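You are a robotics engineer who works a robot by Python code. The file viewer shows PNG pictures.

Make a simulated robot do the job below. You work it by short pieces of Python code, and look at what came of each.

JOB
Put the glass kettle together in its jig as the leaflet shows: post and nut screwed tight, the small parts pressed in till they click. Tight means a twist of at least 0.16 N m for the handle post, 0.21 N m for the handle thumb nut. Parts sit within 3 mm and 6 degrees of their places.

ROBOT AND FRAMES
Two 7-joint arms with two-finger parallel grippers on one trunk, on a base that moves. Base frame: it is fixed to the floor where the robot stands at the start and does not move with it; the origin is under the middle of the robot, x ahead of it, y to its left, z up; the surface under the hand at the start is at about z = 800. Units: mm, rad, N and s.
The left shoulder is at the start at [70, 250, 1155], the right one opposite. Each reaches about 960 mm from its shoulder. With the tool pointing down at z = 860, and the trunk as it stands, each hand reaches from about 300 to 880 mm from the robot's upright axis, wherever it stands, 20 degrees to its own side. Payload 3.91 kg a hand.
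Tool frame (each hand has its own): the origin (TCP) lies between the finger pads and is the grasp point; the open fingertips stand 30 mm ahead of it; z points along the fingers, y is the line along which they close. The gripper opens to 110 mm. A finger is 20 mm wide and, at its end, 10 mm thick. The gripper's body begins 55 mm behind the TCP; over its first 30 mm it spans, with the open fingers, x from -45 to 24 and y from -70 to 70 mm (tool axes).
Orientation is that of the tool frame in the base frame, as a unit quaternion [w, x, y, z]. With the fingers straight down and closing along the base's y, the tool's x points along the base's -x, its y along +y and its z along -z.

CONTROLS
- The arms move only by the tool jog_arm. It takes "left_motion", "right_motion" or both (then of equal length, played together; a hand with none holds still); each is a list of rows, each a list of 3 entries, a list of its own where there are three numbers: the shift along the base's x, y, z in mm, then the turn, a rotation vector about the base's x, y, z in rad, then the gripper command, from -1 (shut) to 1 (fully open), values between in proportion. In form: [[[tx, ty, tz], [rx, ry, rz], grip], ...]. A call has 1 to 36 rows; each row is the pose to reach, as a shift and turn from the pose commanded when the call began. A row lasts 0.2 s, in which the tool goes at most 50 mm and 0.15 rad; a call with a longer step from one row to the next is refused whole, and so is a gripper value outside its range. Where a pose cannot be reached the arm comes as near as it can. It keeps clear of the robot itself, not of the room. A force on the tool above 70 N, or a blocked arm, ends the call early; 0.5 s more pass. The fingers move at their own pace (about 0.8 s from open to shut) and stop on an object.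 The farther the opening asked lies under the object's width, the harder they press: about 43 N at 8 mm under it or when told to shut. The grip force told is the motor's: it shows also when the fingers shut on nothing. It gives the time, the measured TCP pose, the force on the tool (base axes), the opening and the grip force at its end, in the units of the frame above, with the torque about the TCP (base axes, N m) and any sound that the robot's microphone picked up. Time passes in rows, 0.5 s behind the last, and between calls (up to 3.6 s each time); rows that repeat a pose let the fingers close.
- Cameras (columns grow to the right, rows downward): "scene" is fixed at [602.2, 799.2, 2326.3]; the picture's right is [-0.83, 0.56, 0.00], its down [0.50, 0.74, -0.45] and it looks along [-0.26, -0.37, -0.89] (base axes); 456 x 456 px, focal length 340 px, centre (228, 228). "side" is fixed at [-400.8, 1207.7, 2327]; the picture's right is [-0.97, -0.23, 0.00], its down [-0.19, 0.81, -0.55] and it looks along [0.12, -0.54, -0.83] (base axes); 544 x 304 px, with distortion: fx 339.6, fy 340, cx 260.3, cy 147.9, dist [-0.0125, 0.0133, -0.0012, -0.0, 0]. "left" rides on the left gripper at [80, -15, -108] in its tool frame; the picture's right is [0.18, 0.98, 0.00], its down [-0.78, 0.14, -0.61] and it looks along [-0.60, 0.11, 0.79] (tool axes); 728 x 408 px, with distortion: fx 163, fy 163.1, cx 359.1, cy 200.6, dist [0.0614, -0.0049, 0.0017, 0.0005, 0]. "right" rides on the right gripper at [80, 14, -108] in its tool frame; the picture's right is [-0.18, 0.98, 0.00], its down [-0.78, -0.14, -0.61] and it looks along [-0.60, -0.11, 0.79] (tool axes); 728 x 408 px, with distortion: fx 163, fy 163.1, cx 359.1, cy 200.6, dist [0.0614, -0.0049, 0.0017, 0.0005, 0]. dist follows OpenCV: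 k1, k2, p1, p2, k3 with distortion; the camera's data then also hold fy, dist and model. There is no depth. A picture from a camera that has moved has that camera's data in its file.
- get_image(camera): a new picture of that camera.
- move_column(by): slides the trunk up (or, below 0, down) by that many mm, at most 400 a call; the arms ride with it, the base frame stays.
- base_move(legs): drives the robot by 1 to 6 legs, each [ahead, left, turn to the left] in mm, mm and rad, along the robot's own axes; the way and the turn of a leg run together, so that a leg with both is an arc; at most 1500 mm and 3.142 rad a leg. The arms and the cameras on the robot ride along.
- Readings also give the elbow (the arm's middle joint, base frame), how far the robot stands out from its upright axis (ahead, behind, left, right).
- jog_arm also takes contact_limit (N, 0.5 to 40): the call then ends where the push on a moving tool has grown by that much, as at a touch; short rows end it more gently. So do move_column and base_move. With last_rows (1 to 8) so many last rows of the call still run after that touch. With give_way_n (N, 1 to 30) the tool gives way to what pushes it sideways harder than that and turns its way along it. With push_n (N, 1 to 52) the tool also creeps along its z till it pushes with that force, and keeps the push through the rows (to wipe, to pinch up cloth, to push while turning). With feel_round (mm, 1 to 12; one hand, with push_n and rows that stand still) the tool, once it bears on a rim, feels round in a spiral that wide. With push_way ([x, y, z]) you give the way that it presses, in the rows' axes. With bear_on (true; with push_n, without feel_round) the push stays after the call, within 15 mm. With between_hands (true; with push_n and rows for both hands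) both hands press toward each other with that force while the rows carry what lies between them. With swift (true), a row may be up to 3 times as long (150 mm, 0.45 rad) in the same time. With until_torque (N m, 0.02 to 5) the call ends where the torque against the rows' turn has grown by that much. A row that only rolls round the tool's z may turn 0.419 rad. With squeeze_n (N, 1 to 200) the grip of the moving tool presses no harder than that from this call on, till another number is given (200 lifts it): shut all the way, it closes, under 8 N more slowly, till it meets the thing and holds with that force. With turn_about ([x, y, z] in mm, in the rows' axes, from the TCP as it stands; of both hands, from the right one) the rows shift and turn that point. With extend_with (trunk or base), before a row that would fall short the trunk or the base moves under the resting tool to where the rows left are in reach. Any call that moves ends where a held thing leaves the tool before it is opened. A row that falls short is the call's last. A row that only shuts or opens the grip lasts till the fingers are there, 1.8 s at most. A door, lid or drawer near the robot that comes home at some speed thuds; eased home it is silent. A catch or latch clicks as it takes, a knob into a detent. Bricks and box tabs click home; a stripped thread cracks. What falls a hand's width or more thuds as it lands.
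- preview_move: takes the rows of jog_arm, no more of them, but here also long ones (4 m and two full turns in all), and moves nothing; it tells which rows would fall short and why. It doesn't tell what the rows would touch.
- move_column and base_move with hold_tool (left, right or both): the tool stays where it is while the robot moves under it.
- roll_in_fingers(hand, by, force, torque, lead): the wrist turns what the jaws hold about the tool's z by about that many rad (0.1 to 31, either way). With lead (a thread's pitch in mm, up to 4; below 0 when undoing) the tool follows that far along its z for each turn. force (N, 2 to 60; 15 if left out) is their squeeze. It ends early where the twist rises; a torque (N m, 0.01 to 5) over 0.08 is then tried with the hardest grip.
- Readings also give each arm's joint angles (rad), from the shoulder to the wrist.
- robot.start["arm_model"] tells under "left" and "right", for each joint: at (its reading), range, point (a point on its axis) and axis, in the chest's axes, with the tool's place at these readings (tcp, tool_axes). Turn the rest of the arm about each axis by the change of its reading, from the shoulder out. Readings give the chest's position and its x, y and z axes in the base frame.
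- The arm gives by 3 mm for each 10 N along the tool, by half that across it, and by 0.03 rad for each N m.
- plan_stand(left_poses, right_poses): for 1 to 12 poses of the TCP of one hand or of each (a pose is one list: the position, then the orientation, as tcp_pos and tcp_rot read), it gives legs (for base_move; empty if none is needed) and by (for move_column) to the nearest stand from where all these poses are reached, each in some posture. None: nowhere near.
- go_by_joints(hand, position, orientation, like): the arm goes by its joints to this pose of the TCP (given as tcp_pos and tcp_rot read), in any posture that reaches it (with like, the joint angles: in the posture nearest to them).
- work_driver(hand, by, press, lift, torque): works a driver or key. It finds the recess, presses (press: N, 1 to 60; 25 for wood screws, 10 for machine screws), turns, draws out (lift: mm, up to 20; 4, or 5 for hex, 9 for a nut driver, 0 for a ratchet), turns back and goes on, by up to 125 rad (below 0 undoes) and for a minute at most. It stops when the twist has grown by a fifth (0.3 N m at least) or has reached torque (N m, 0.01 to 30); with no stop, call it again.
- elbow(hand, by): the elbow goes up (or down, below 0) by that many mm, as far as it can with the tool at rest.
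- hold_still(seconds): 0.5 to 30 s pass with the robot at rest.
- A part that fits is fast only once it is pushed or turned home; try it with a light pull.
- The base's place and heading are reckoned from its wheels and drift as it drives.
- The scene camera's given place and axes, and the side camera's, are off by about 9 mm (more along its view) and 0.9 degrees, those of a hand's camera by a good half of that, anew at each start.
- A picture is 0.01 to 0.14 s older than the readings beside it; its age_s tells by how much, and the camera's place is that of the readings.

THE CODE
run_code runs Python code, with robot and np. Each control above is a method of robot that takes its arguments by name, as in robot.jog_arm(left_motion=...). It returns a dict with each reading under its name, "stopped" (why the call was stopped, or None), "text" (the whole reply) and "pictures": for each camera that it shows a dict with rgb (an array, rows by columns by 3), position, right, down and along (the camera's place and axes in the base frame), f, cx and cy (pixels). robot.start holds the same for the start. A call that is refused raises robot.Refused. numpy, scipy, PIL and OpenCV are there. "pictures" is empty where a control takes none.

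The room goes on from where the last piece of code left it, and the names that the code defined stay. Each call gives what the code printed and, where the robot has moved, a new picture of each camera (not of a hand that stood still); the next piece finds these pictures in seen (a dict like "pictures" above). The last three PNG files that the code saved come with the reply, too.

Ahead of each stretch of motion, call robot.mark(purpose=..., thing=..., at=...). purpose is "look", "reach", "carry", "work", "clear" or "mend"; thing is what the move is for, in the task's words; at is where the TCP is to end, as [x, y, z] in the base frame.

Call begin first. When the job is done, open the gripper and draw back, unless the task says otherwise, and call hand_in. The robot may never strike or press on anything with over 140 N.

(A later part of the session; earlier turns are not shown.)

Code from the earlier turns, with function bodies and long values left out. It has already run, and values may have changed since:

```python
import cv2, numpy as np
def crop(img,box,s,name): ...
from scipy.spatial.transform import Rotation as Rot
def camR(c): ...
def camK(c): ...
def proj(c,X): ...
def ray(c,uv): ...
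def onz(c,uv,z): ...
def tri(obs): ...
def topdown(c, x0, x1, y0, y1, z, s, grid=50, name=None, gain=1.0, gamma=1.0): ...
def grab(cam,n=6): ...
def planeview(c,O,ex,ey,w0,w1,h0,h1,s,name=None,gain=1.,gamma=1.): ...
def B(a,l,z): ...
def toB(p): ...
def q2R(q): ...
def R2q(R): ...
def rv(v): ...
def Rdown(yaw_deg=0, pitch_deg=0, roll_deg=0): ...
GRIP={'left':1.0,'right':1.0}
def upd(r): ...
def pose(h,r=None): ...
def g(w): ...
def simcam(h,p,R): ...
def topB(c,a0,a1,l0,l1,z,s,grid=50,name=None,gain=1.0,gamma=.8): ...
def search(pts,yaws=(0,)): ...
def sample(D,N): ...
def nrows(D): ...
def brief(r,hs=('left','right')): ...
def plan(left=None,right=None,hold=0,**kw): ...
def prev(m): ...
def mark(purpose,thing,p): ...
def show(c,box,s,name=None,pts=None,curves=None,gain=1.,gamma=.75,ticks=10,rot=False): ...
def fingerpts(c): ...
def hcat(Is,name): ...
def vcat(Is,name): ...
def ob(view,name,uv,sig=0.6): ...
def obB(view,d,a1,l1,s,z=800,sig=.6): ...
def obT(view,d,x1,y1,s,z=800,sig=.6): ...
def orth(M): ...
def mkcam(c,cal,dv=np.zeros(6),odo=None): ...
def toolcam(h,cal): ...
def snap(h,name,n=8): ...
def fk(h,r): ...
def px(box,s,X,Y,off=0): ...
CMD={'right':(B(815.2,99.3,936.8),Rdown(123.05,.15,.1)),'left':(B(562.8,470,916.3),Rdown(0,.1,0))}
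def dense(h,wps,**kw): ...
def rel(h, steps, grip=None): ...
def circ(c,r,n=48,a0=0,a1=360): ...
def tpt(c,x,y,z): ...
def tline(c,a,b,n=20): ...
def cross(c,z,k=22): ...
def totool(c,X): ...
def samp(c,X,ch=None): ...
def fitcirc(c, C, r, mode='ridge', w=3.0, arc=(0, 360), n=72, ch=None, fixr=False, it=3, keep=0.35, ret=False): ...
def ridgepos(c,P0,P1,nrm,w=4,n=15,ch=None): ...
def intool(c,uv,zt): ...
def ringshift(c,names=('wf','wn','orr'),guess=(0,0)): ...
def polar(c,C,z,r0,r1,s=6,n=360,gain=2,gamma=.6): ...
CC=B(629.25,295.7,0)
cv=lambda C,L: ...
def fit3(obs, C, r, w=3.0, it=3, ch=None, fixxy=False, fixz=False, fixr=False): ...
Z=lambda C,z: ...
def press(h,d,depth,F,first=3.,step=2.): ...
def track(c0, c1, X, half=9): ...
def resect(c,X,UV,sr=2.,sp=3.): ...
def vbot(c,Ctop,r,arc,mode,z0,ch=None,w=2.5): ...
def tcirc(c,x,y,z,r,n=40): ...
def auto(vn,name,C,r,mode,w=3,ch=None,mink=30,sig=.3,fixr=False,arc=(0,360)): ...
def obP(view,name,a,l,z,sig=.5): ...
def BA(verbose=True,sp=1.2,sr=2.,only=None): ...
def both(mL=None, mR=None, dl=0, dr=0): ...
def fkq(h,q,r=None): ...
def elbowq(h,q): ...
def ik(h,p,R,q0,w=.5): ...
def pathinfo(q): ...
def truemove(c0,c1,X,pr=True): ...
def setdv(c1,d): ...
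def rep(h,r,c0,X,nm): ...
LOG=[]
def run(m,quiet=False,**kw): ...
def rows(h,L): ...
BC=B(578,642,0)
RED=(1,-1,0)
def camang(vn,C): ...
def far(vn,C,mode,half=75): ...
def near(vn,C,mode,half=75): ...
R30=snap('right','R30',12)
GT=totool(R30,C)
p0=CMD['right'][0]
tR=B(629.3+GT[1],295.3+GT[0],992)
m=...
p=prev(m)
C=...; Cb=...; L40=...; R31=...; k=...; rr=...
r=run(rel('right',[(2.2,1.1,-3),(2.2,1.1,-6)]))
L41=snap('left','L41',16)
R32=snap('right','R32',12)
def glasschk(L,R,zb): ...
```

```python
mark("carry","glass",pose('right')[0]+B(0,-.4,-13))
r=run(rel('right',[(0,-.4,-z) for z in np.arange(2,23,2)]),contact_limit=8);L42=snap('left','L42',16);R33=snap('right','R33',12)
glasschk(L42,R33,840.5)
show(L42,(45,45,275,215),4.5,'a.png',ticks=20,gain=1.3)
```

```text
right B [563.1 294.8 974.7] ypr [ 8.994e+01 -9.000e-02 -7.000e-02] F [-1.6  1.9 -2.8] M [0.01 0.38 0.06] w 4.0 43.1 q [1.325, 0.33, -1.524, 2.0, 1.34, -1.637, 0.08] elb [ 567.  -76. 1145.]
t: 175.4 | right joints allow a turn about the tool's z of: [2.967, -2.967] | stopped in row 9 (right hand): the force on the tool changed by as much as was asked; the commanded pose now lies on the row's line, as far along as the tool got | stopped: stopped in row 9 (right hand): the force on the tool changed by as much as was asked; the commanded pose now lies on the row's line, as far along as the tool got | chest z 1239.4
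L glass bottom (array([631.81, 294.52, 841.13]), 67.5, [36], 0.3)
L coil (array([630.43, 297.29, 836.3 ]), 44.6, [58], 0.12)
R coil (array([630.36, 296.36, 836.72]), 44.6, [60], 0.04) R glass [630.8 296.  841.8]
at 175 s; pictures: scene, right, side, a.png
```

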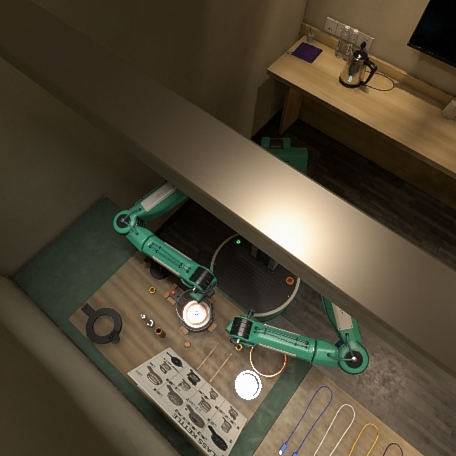

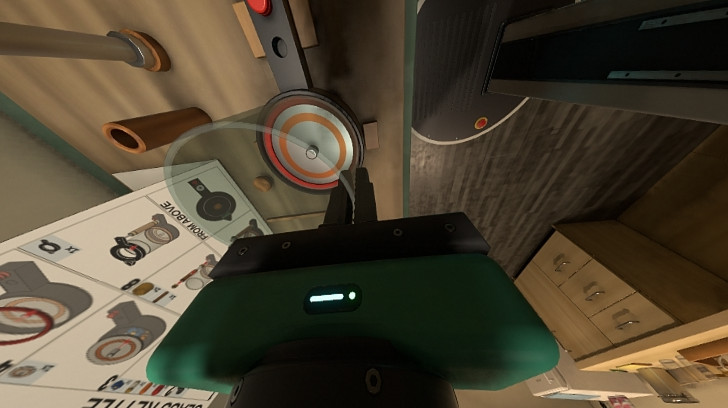

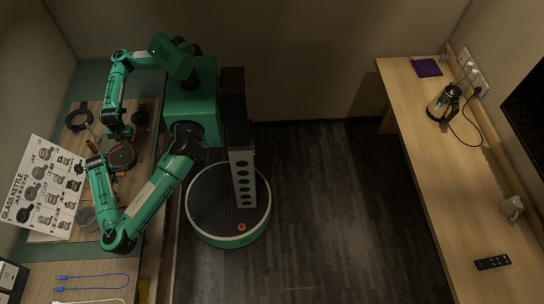

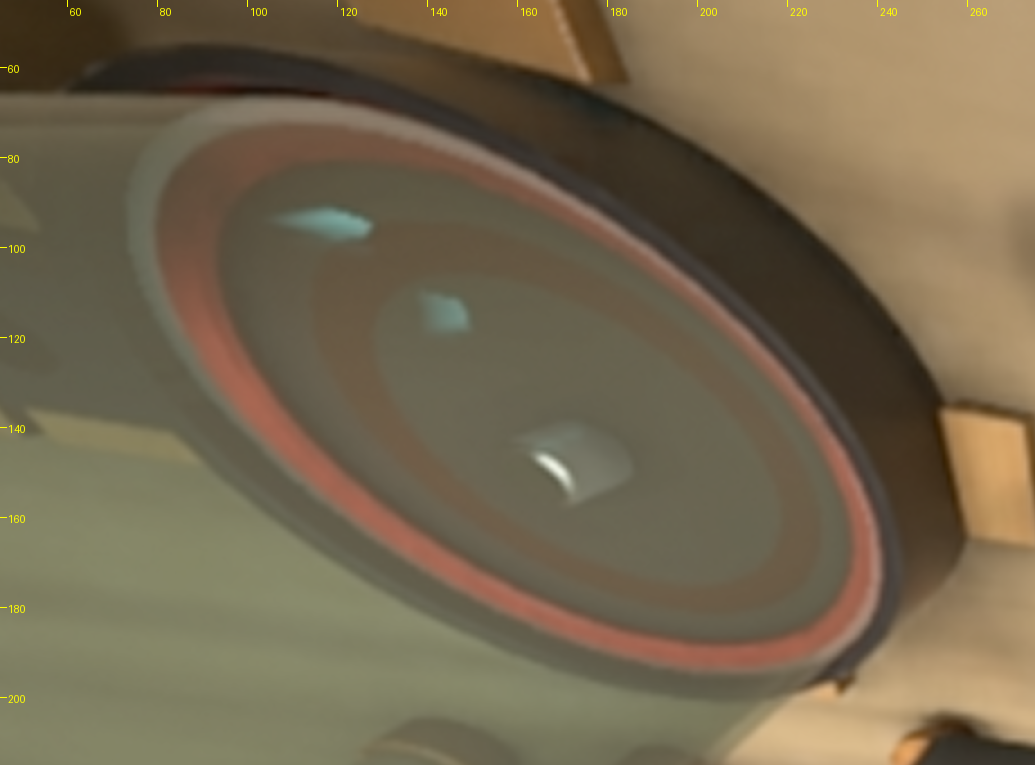

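```python
print('band outer top',fit3([far(v,BC,'dn',85) for v in('L39','L28','L2','L36')],B(575.8,639.5,821.5),75.1,ch=RED,w=3))
print('band inner top',fit3([near(v,BC,'up',70) for v in('L39','L28','L2','L36')],B(575.8,639.5,821.5),70.3,ch=RED,w=3))
BC=B(575.8,639.5,0);THB=16.;WB=50.
def bandpose(h,C,zt,gap=0.):
    phi={'left':60.,'right':240.}[h];u=B(np.cos(np.radians(phi)),np.sin(np.radians(phi)),0);R=Rdown(phi,-THB)
    d=np.sqrt(75.2**2-(WB/2)**2)+gap;p=Z(C,0)+d*u-R@np.array([10,0,31.]);p[2]=zt
    return p,R
for h,q_ in(('left',[1.2,1.3,-1.4,2,1.3,-1.5,1.8]),('right',[1.3,.0,-1.4,1.6,1.3,-1.5,-2.3])):
    for C,zt in((BC,843),(BC,1040),(CC,1040),(CC,886)):
        p,R=bandpose(h,C,zt);q_,e=ik(h,p,R,np.array(q_));print(h,toB(p).round(0),q_.round(2),round(e,1),toB(elbowq(h,q_)).round(0))
p0=CMD['right'][0]
wR=[(p0+B(0,0,65),None,g(20),25),(B(545,420,1030),Rdown(165,-8),g(35)),(*bandpose('right',BC,920,8),g(WB)),(*bandpose('right',BC,870,6),g(WB),20)]
wL=[(*bandpose('left',BC,930,8),g(WB)),(*bandpose('left',BC,870,6),g(WB),20)]
def longrows(h,W):
    p0,R0_=CMD[h];return [[(w[0]-p0).tolist(),Rot.from_matrix((w[1] if w[1] is not None else R0_)@R0_.T).as_rotvec().tolist(),0] for w in W]
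tail=lambda h:[bandpose(h,BC,843),bandpose(h,BC,1040),bandpose(h,CC,1040),bandpose(h,CC,886)]
print(robot.preview_move(left_motion=longrows('left',[wL[0],wL[0],wL[0],wL[1]]+tail('left')),right_motion=longrows('right',wR+tail('right')))['text'])
```

```text
band outer top (array([575.32, 638.22, 821.41]), 74.89, [41, 43, 44, 19], 0.51)
band inner top (array([576.69, 640.82, 819.63]), 70.98, [55, 47, 60, 41], 0.32)
left [620. 717. 843.] [ 0.99  1.24 -1.41  1.69  1.63 -1.24  1.44] 0.0 [ 330.  906. 1161.]
left [ 620.  717. 1040.] [ 1.25  1.34 -1.24  1.84  1.79 -1.61  1.56] 0.0 [ 309.  919. 1212.]
left [ 674.  373. 1040.] [ 1.36  0.61 -1.34  1.8   1.65 -1.55  2.23] 0.0 [ 534.  745. 1173.]
left [674. 373. 886.] [ 1.16  0.59 -1.46  1.7   1.45 -1.35  2.12] 0.0 [ 517.  738. 1104.]
right [531. 562. 843.] [ 1.13 -0.25 -1.73  1.43  0.96 -1.26 -2.42] 0.0 [ 542.  149. 1071.]
right [ 531.  562. 1040.] [ 1.38 -0.26 -1.46  1.59  1.19 -1.53 -2.38] 0.0 [ 572.  155. 1168.]
right [ 585.  219. 1040.] [ 1.32  0.65 -1.35  2.21  1.33 -1.5  -2.68] 0.0 [ 517. -192. 1162.]
right [585. 219. 886.] [ 1.09  0.65 -1.53  2.1   1.01 -1.29 -2.74] 0.0 [ 488. -193. 1087.]
every row is in reach
at 175 s; pictures: scene, side
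```

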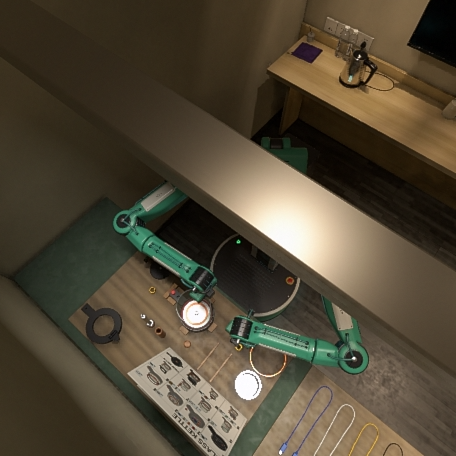

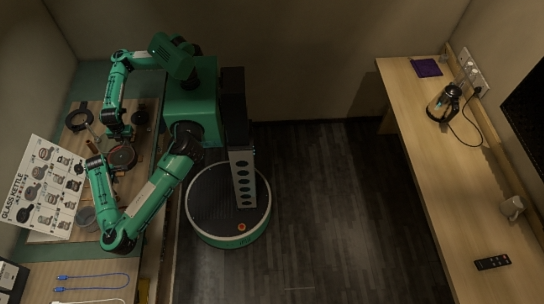

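```python
mark("clear","glass",pose('right')[0]+B(0,0,65))
r=run(rows('right',[(0,0,-1.2),(0,0,-1.2,g(20))]),quiet=True)
p0=CMD['right'][0]
wR=[(p0+B(0,0,65),None,g(20),25),(B(540,420,1035),Rdown(165,-8),g(35)),(*bandpose('right',BC,945,8),g(WB)),(*bandpose('right',BC,880,6),g(WB),22)]
wL=[(*bandpose('left',BC,935,8),g(WB)),(*bandpose('left',BC,880,6),g(WB),22)]
m=both(plan(left=wL,blend=25),plan(right=wR,blend=[14,60,30]));p=prev(m)
if 'every row' in p['text']:
    mark("reach","copper band",wR[-1][0]);r=run(m);R34=snap('right','R34',12);L43=snap('left','L43',12)
    for c in(R34,L43):
        print(fit3([(c,'ridge',(0,360))],Z(BC,821),72.7,ch=RED,w=8,fixz=True))
    hcat([show(c,(240,0,480,230),3.4,ticks=20,curves=cv(BC,[(75,821.5),(70.5,821.5),(70.5,806.2)])) for c in(R34,L43)],'a.png')
```

```text
27 rows: every row is in reach
left B [624.4 723.1 879.9] ypr [ 5.982e+01 -1.581e+01  2.000e-02] F [-0.1  0.5 -0.1] M [-0.    0.02 -0.05] w 50.2 0.0 q [1.016, 1.265, -1.342, 1.723, 1.642, -1.321, 1.445] elb [ 322.  910. 1169.]
right B [530.5 556.3 879.2] ypr [-119.89  -15.94   -0.28] F [ 0.4 -0.   0.1] M [-0.03  0.03 -0.03] w 49.8 0.0 q [1.34, -0.257, -1.836, 1.51, 1.145, -1.159, -2.313] elb [ 565.  154. 1148.]
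t: 182.6 | left joints allow a turn about the tool's z of: [4.363, -1.571] | right joints allow a turn about the tool's z of: [3.665, -0.698] | stopped: None | chest z 1239.1
(array([575.71, 641.44, 821.  ]), 73.02, [32], 0.1)
(array([574.95, 641.21, 821.  ]), 72.57, [25], 0.16)
at 183 s; pictures: scene, right, left, side, a.png
```

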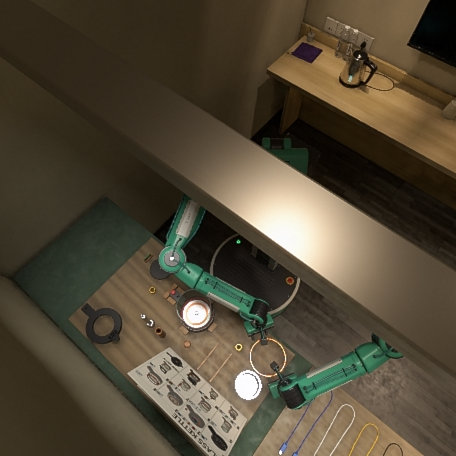

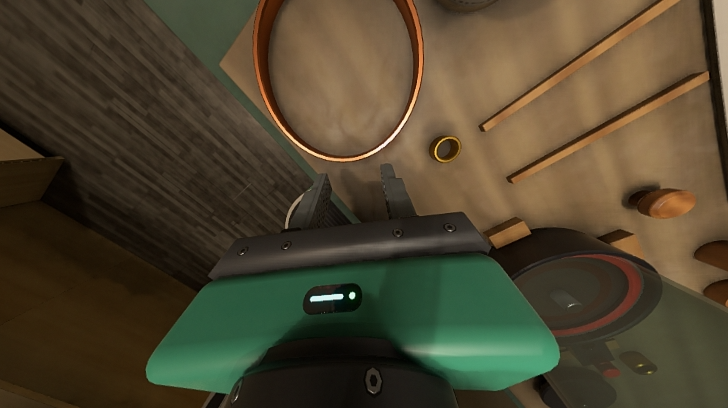

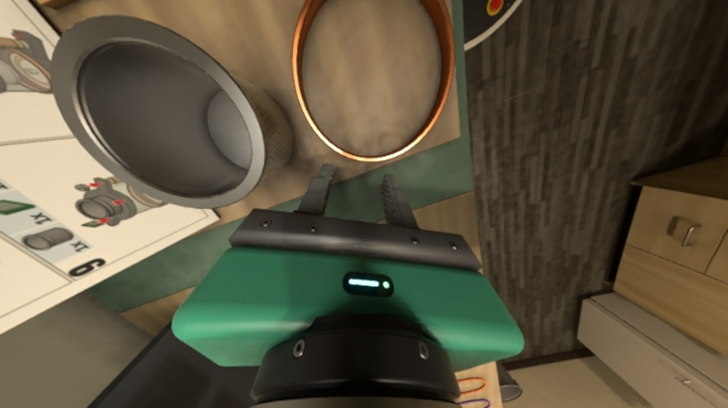

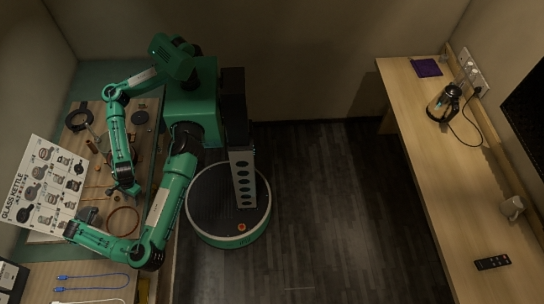

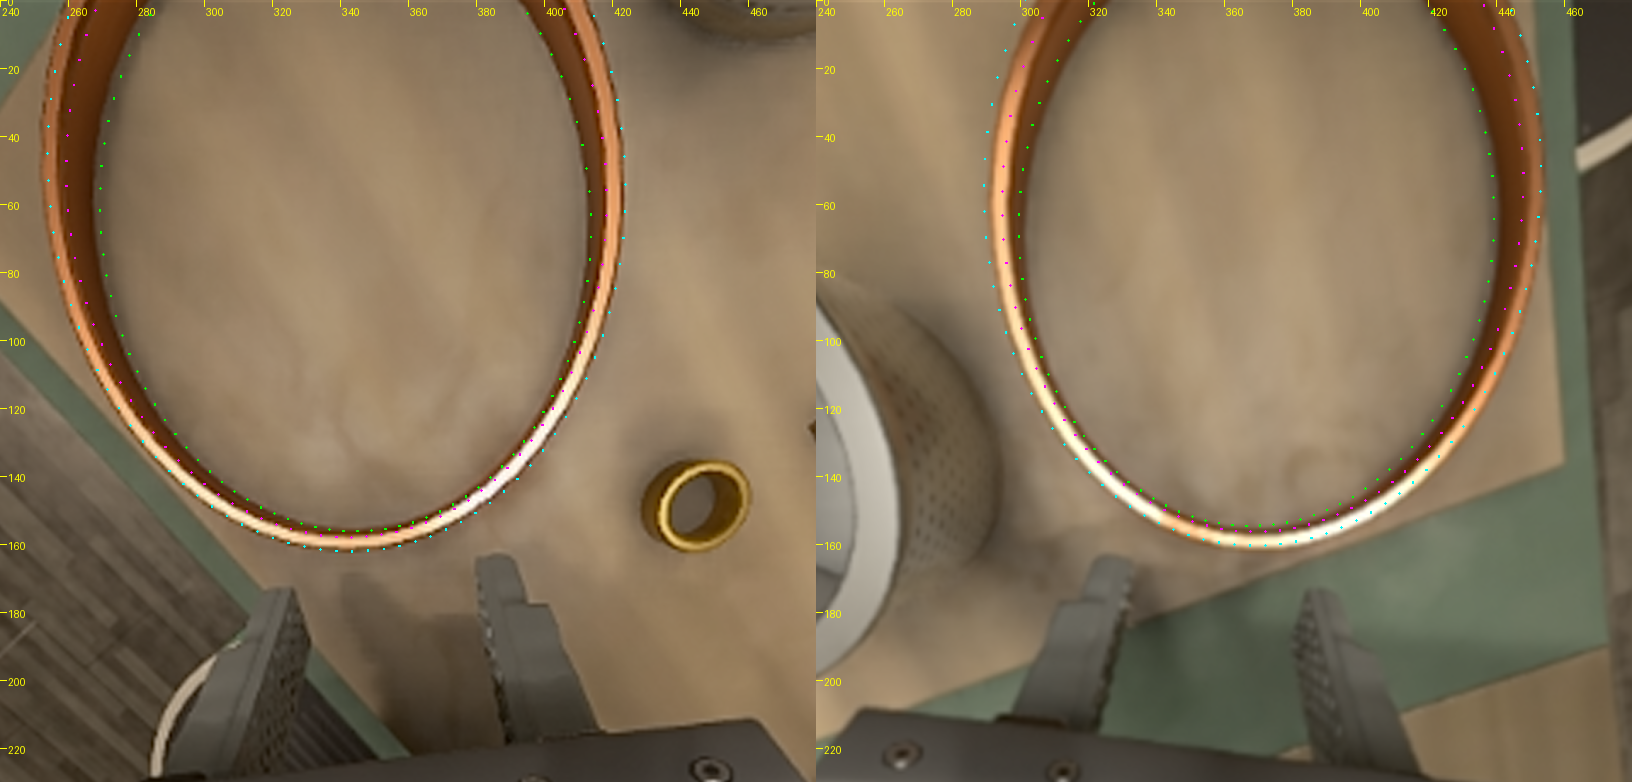

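```python
cen={}
for h,c in(('right',R34),('left',L43)):
    ph={'left':60,'right':240}[h]
    o=fit3([(c,'dn',(ph-105,ph+105))],B(575.5,641,821),74.8,ch=(1,0,-1),w=3,fixz=True);print(h,o);cen[h]=B(*o[0])
W={}
for h in cen:
    p,R=bandpose(h,cen[h],843.5,2.);W[h]=[(CMD[h][0]+p-pose(h)[0],R,None,14)];print(h,toB(p-pose(h)[0]).round(1))
m=plan(left=W['left'],right=W['right'])
mark("reach","copper band",W['right'][0][0]);r=run(m);R35=snap('right','R35',12);L44=snap('left','L44',12)
for h,c in(('right',R35),('left',L44)):
    ph={'left':60,'right':240}[h]
    o=fit3([(c,'ridge',(ph-100,ph+100))],B(575.5,641,821),72.8,ch=RED,w=6,fixr=True);print(h,o,totool(c,B(*o[0])).round(1))
hcat([show(c,(290,130,430,220),6,ticks=20) for c in(R35,L44)],'a.png')
```

```text
right (array([575.34, 640.87, 821.  ]), 75.06, [44], 0.09)
left (array([574.96, 641.32, 821.  ]), 74.81, [40], 0.1)
right [ -0.7   5.7 -35.7]
left [ -3.9  -2.9 -36.4]
left B [620.3 718.5 844.1] ypr [ 5.982e+01 -1.581e+01  2.000e-02] F [0.3 0.  0.4] M [ 0.03 -0.02  0.  ] w 50.2 0.0 q [0.96, 1.237, -1.36, 1.696, 1.611, -1.255, 1.438] elb [ 328.  906. 1157.]
right B [527.2 561.7 844.1] ypr [-119.97  -15.88   -0.2 ] F [-1.1 -0.7  0.4] M [0.03 0.03 0.  ] w 49.8 0.0 q [1.285, -0.278, -1.881, 1.449, 1.107, -1.117, -2.32] elb [ 559.  163. 1127.]
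t: 183.8 | left joints allow a turn about the tool's z of: [4.363, -1.571] | right joints allow a turn about the tool's z of: [3.316, -0.698] | stopped: None | chest z 1239.1
right (array([574.25, 640.96, 822.66]), 72.8, [49], 0.06) [82.8  1.3 45.8]
left (array([575.39, 641.02, 821.76]), 72.8, [41], 0.07) [80.1 -0.1 45.9]
at 184 s; pictures: scene, right, left, side, a.png
```

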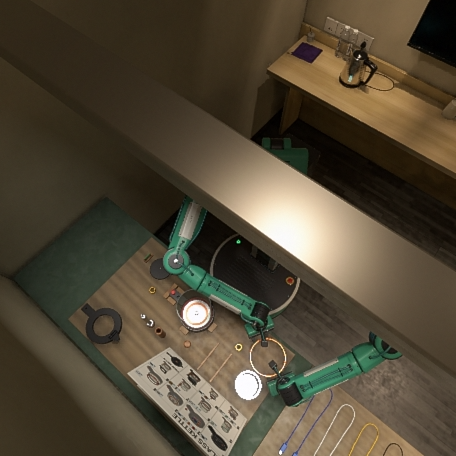

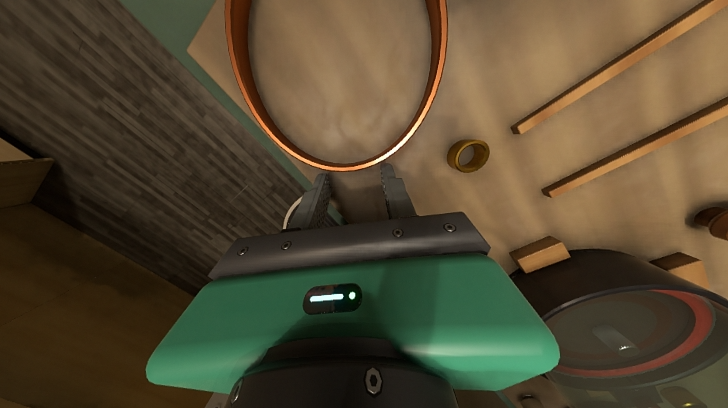

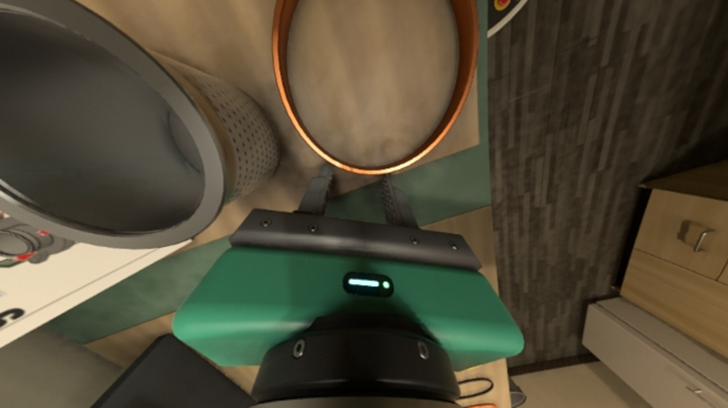

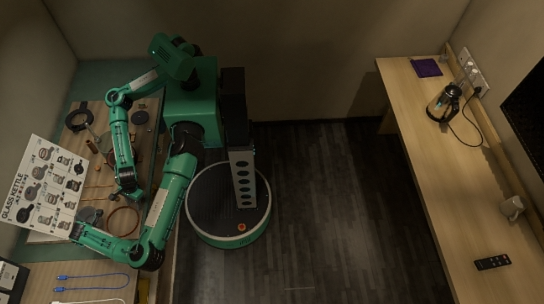

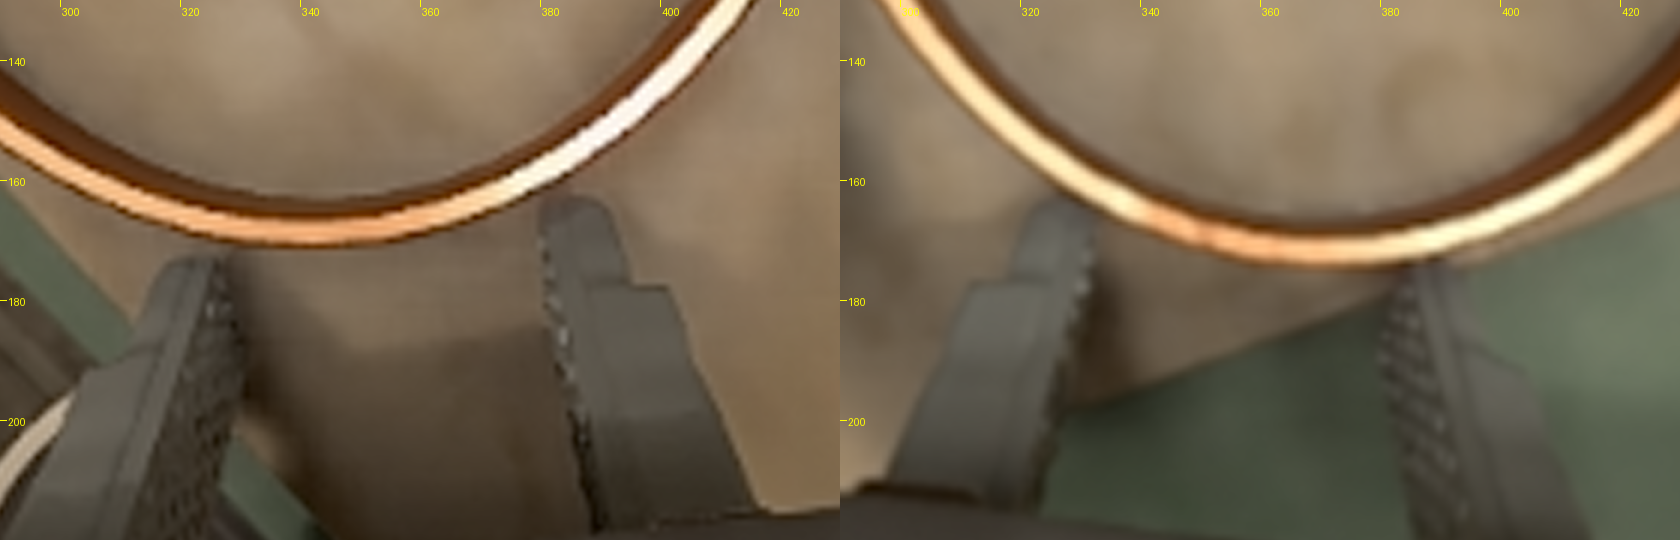

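```python
mark("reach","copper band",pose('right')[0]+B(2,3.5,0))
r=run({**rel('left',[(0,0,0)]*6),**rel('right',[(0,0,0)]*6)},push_n=14,between_hands=True)
def bandchk(nm,C0):
    out={}
    for h in('right','left'):
        c=snap(h,nm+h[0],10);ph={'left':60,'right':240}[h];out[h]=c
        o=fit3([(c,'ridge',(ph-100,ph+100))],C0,72.8,ch=RED,w=7,fixr=True,it=4);print(h,o,totool(c,B(*o[0])).round(1));c['band']=B(*o[0])
    return out
bb=bandchk('b1',B(575,641,822))
hcat([show(c,(290,130,430,220),5,ticks=20) for c in bb.values()],'a.png')
```

```text
left B [616.8 715.8 846.1] ypr [ 60.08 -15.08   0.07] F [ 6.4 12.3 -1.3] M [ 0.31 -0.16 -0.07] w 50.6 1.2 q [0.96, 1.241, -1.36, 1.716, 1.59, -1.251, 1.464] elb [ 327.  906. 1154.]
right B [529.1 564.5 843.2] ypr [-1.2009e+02 -1.4990e+01 -2.0000e-02] F [ -6.4 -12.2   1.1] M [-0.35  0.15 -0.1 ] w 50.3 0.9 q [1.283, -0.291, -1.876, 1.422, 1.127, -1.127, -2.339] elb [ 559.  167. 1125.]
t: 185.2 | left joints allow a turn about the tool's z of: [4.363, -1.396] | right joints allow a turn about the tool's z of: [3.142, -0.698] | stopped: None | chest z 1239.1
right (array([573.38, 639.83, 822.29]), 72.8, [51], 0.06) [79.   0.6 42.8]
left (array([572.39, 640.82, 823.55]), 72.8, [52], 0.09) [78.3  1.  44.4]
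at 185 s; pictures: scene, right, left, side, a.png
```

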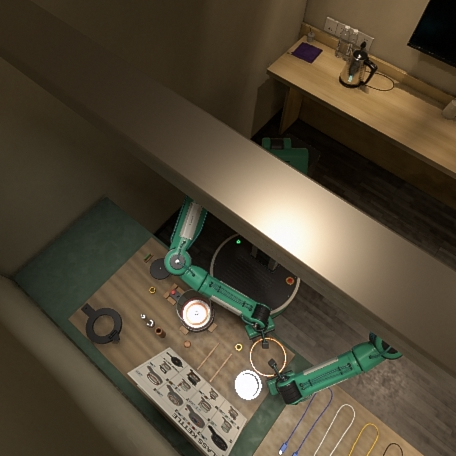

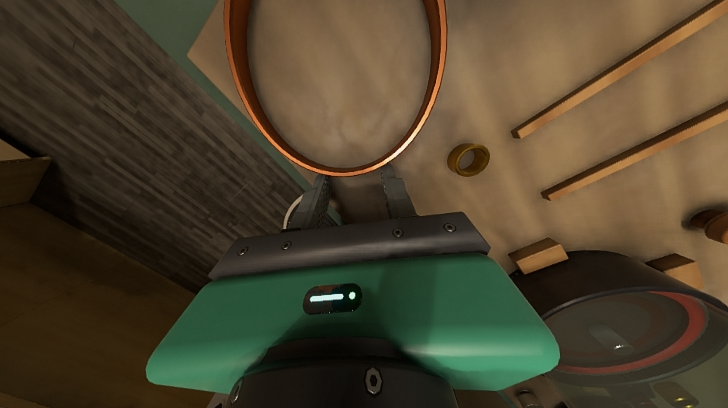

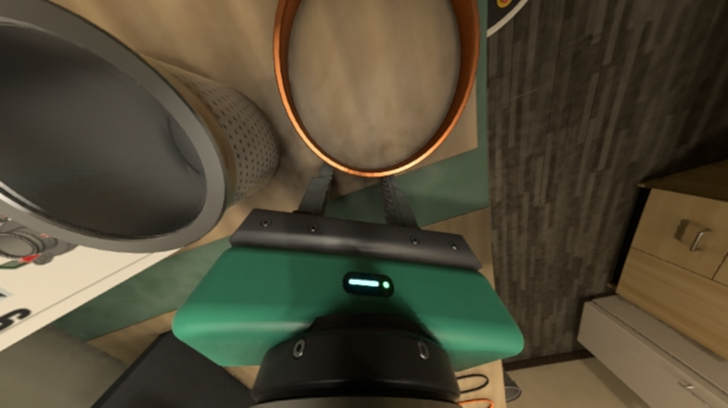

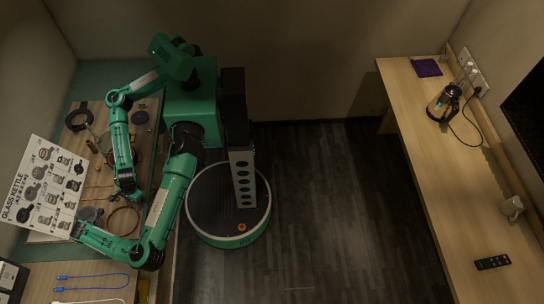

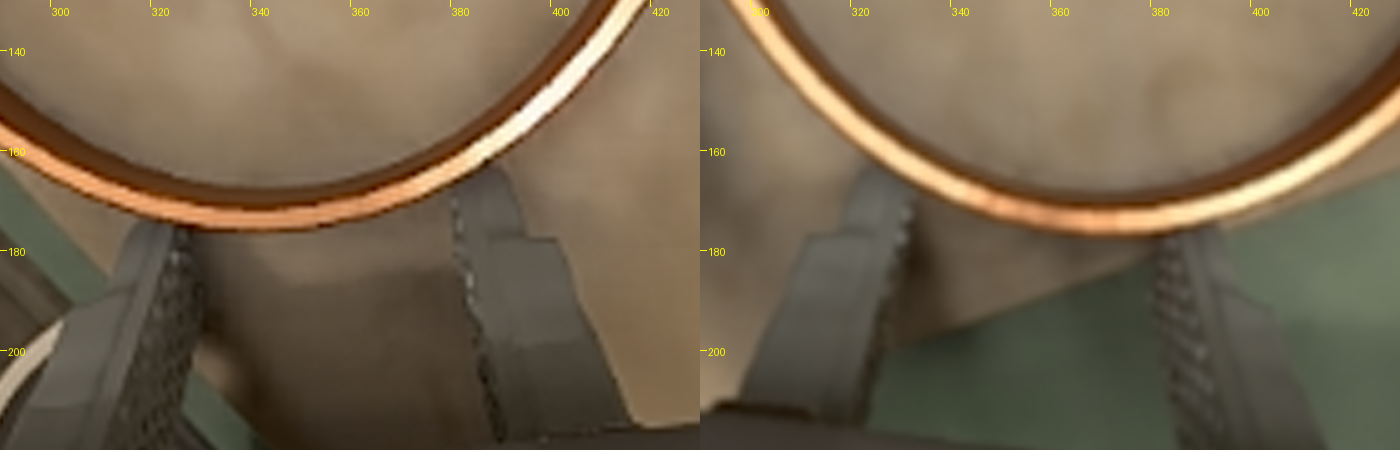

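```python
def two(steps): return {**rel('left',steps),**rel('right',steps)}
mark("carry","copper band",pose('right')[0]+B(0,0,20))
r=run(two([(0,0,3),(0,0,9),(0,0,16),(0,0,20),(0,0,20),(0,0,20)]),push_n=14,between_hands=True);print(r['left_mean force'],r['right_mean force'])
bb=bandchk('b2',B(573,640,843))
hcat([show(c,(290,130,430,220),5,ticks=20) for c in bb.values()],'a.png')
```

```text
left B [617.1 716.1 865. ] ypr [ 60.19 -15.     0.18] F [ 7.9 12.7 -0.5] M [ 0.32 -0.17 -0.02] w 50.6 1.5 q [0.981, 1.26, -1.342, 1.745, 1.602, -1.288, 1.48] elb [ 323.  910. 1164.]
right B [529.3 566.5 863. ] ypr [-1.200e+02 -1.482e+01  1.000e-02] F [ -6.8 -12.7  -1.2] M [-0.38  0.13 -0.05] w 50.3 1.0 q [1.309, -0.286, -1.85, 1.447, 1.148, -1.154, -2.339] elb [ 561.  165. 1137.]
t: 186.6 | left joints allow a turn about the tool's z of: [4.363, -1.396] | right joints allow a turn about the tool's z of: [3.316, -0.698] | stopped: None | chest z 1239.1
[3.39, 13.89, 0.23] [-3.11, -14.1, -0.55]
right (array([573.44, 642.02, 842.72]), 72.8, [51], 0.06) [79.4  0.5 42. ]
left (array([572.73, 641.07, 841.8 ]), 72.8, [41], 0.16) [78.2  1.  45. ]
at 187 s; pictures: scene, right, left, side, a.png
```

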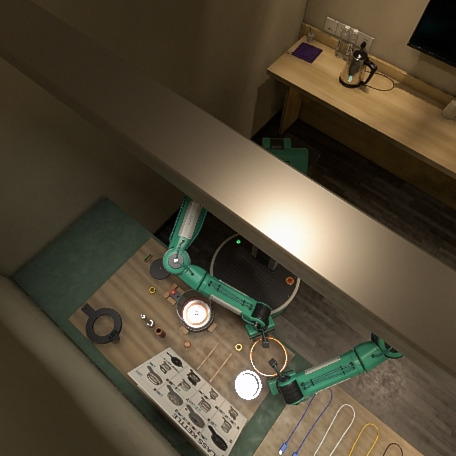

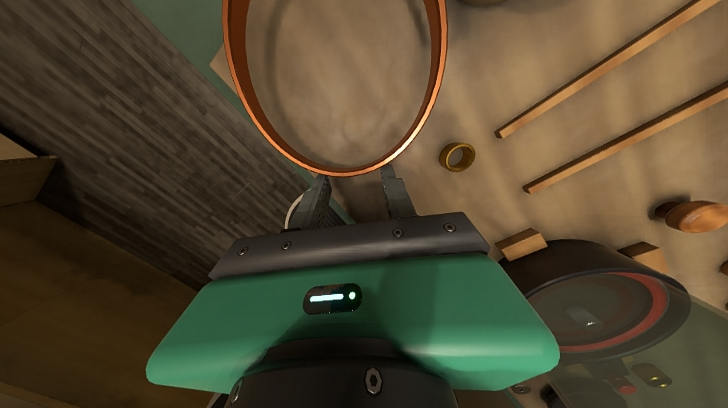

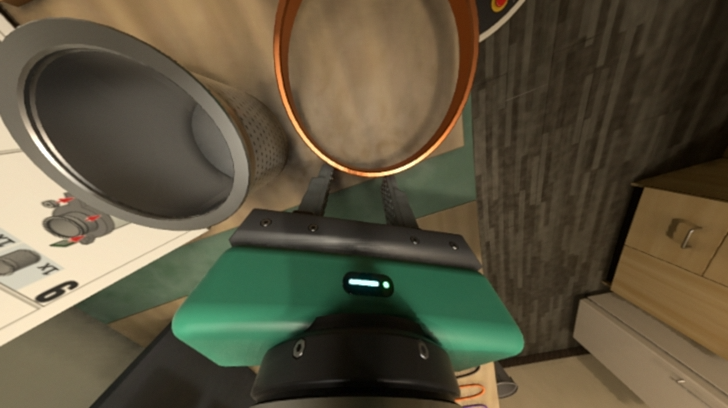

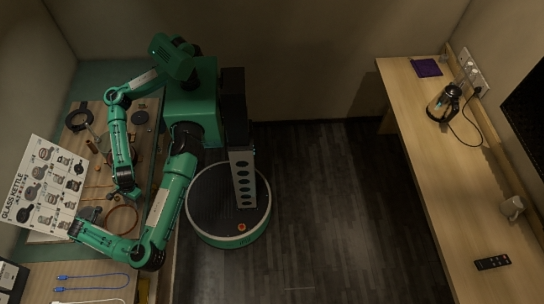

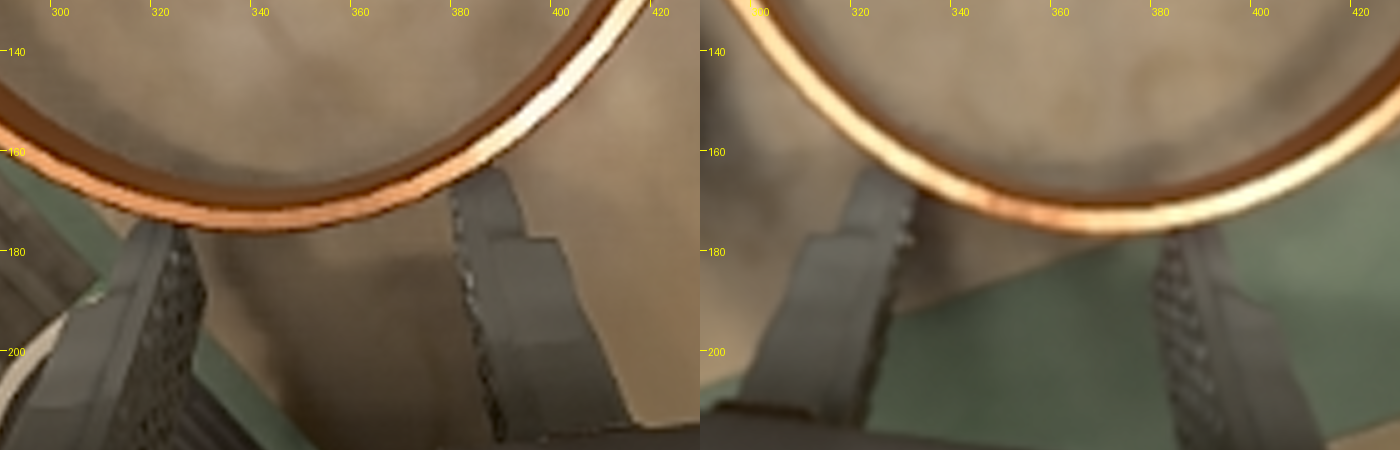

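```python
d=B(630.3-573.1,295.6-641.5,0);p0=CMD['right'][0]
m=plan(right=[(p0+B(0,0,180),None,None,26),(p0+d+B(0,0,182),None,None,26),(p0+d+B(0,0,166),None,None,10)],blend=[70,8])
m['right_motion']=[[x[0],[0,0,0],GRIP['right']] for x in m['right_motion']];m['left_motion']=[[x[0],[0,0,0],GRIP['left']] for x in m['right_motion']]
print([toB(x[0]).round(0).tolist() for x in m['right_motion']]);p=prev(m)
if 'every row' in p['text']:
    mark("carry","copper band",p0+d+B(0,0,166));r=run(m,push_n=14,between_hands=True)
    bb=bandchk('b3',B(630.3,295.6,1008))
    hcat([show(c,(215,0,495,230),3,ticks=20,curves=[circ(Z(CC,980),67.5),circ(c['band'],72.8)]) for c in bb.values()],'a.png')
```

```text
[[0.0, 0.0, 14.0], [0.0, 0.0, 39.0], [0.0, 0.0, 64.0], [0.0, 0.0, 89.0], [0.0, -0.0, 114.0], [1.0, -4.0, 138.0], [2.0, -15.0, 160.0], [6.0, -35.0, 174.0], [10.0, -59.0, 180.0], [14.0, -83.0, 180.0], [18.0, -108.0, 181.0], [22.0, -133.0, 181.0], [26.0, -157.0, 181.0], [30.0, -182.0, 181.0], [34.0, -207.0, 181.0], [38.0, -231.0, 181.0], [42.0, -256.0, 181.0], [46.0, -281.0, 182.0], [50.0, -305.0, 182.0], [55.0, -330.0, 182.0], [57.0, -346.0, 177.0], [57.0, -346.0, 169.0], [57.0, -346.0, 166.0]]
23 rows: every row is in reach
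right B [ 597.9  238.9 1030.1] ypr [-119.77  -17.33    0.22] F [-4.8 -3.1  0.5] M [ 0.49 -0.74  0.07] w 49.9 0.1 q [1.497, 0.611, -1.566, 2.157, 1.347, -1.309, -2.634] elb [ 533. -180. 1213.]
left B [ 665.2  348.1 1029.3] ypr [ 60.54 -17.2    0.62] F [ 4.   3.1 -0.5] M [-0.47  0.66  0.21] w 50.7 0.1 q [1.251, 0.545, -1.227, 1.806, 1.576, -1.611, 2.281] elb [ 536.  729. 1137.]
t: 191.7 | left joints allow a turn about the tool's z of: [5.236, -0.698] | right joints allow a turn about the tool's z of: [5.934, -0.349] | heard: thud | stopped: None | chest z 1238.5
right (array([ 629.94,  301.39, 1007.71]), 72.8, [13], 0.13) [60.4 -3.4 42.3]
left (array([ 629.17,  299.26, 1012.88]), 72.8, [12], 0.08) [52.7  7.  33.6]
at 192 s; pictures: scene, right, left, side, a.png
```

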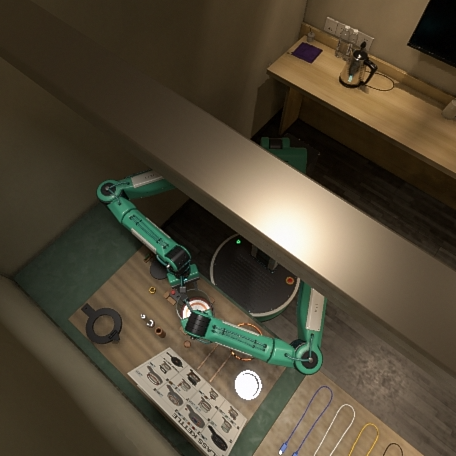

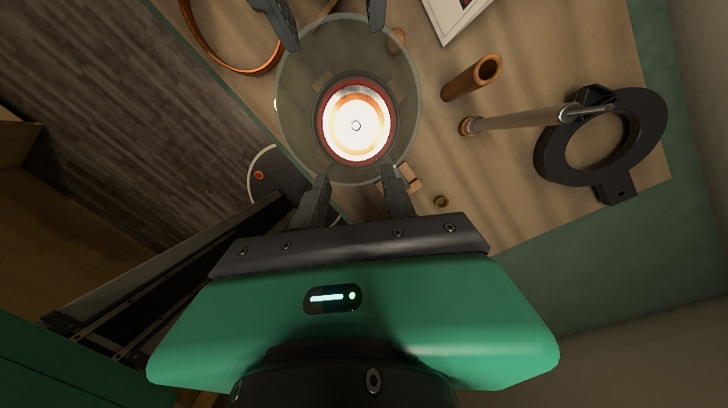

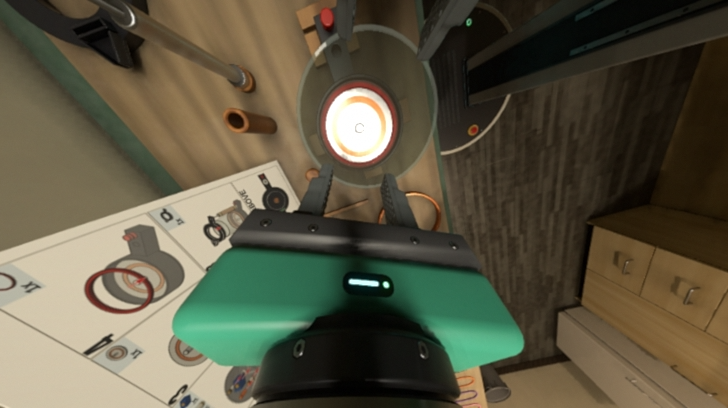

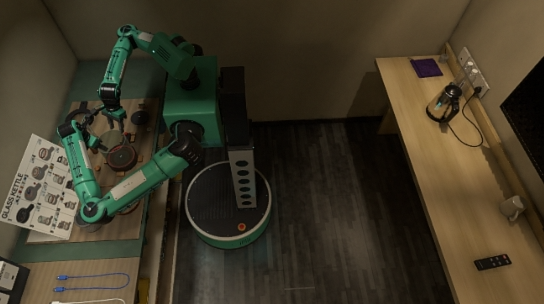

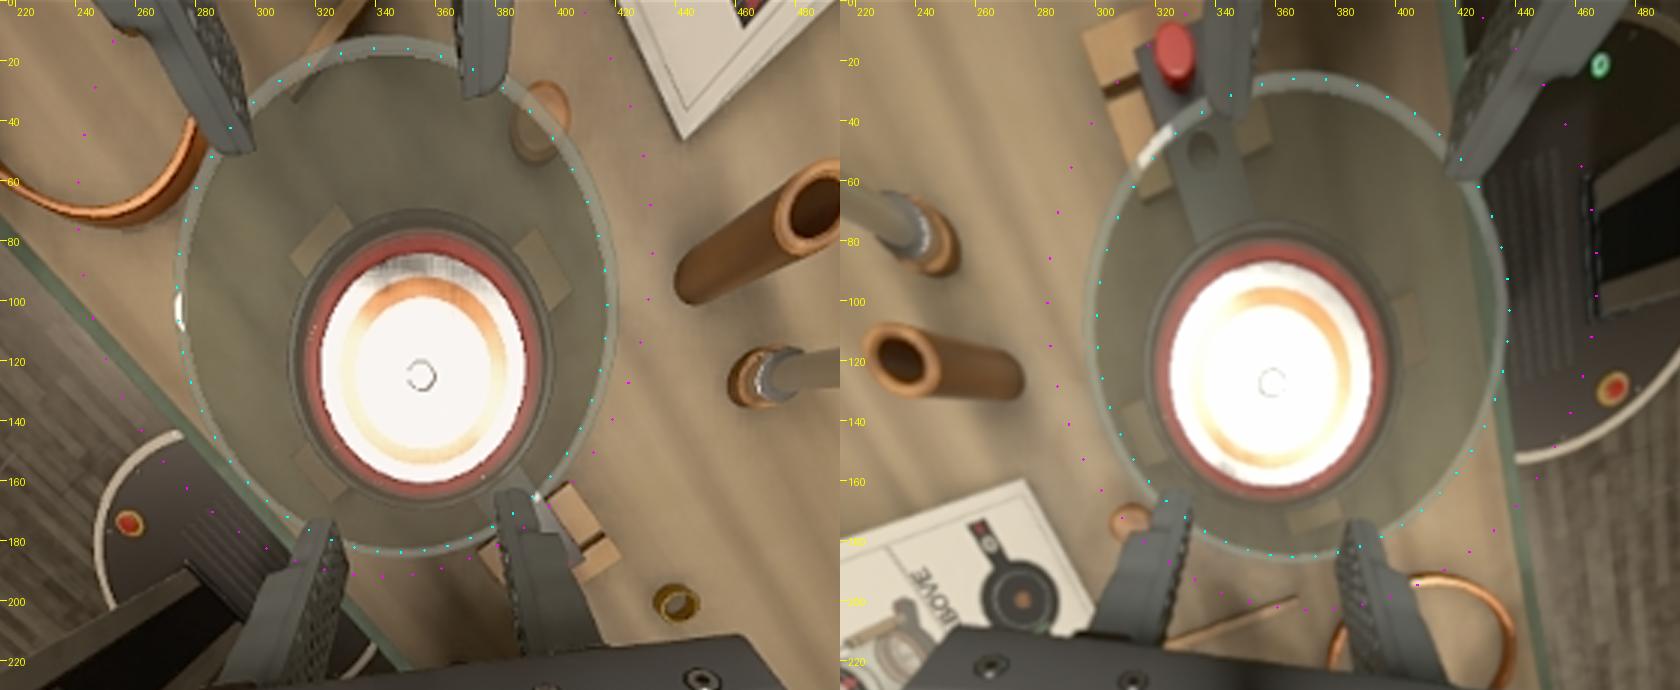

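```python
S4=snap('scene','S4',6);D4=snap('side','D4',6)
hcat([topB(S4,470,830,330,740,815,2.1),topB(D4,470,830,330,740,815,2.1)],'a.png')
hcat([topB(bb['right'],480,700,400,640,818,3,grid=20),topB(bb['left'],480,700,400,640,818,3,grid=20)],'b.png')
print(LOG[-1])
```

```text
t: 191.7
left_tcp_pos: [547.2, 514.0, 1029.3]
left_tcp_rot: [-0.121, -0.609, 0.779, -0.088]
left_contact_force: [3.0, 4.1, -0.5]
left_moment: [-0.63, 0.51, 0.21]
left_grip_width: 50.7
left_grip_force: 0.1
left_joint angles: [1.251, 0.545, -1.227, 1.806, 1.576, -1.611, 2.281]
left_elbow: [320.7, 845.9, 1137.3]
right_tcp_pos: [511.7, 390.7, 1030.1]
right_tcp_rot: [-0.091, 0.78, 0.607, 0.12]
right_contact_force: [-3.8, -4.3, 0.5]
right_moment: [0.67, -0.58, 0.07]
right_grip_width: 49.9
right_grip_force: 0.1
right_joint angles: [1.497, 0.611, -1.566, 2.157, 1.347, -1.309, -2.634]
right_elbow: [561.5, -30.4, 1212.9]
left joints allow a turn about the tool's z of: [5.236, -0.698]
right joints allow a turn about the tool's z of: [5.934, -0.349]
trunk travel left (down, up): [-675.0, 265.0]
robot x, y, heading: [42.5, 311.1, 0.267]
stands out: [620.0, 290.0, 518.0, 530.0]
chest position: [51.0, 312.0, 1238.5]
chest axes: [[0.965, 0.2622, -0.004], [-0.2622, 0.965, 0.0001], [0.0039, 0.0009, 1.0]]
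heard: thud
at 192 s; pictures: a.png, b.png
```

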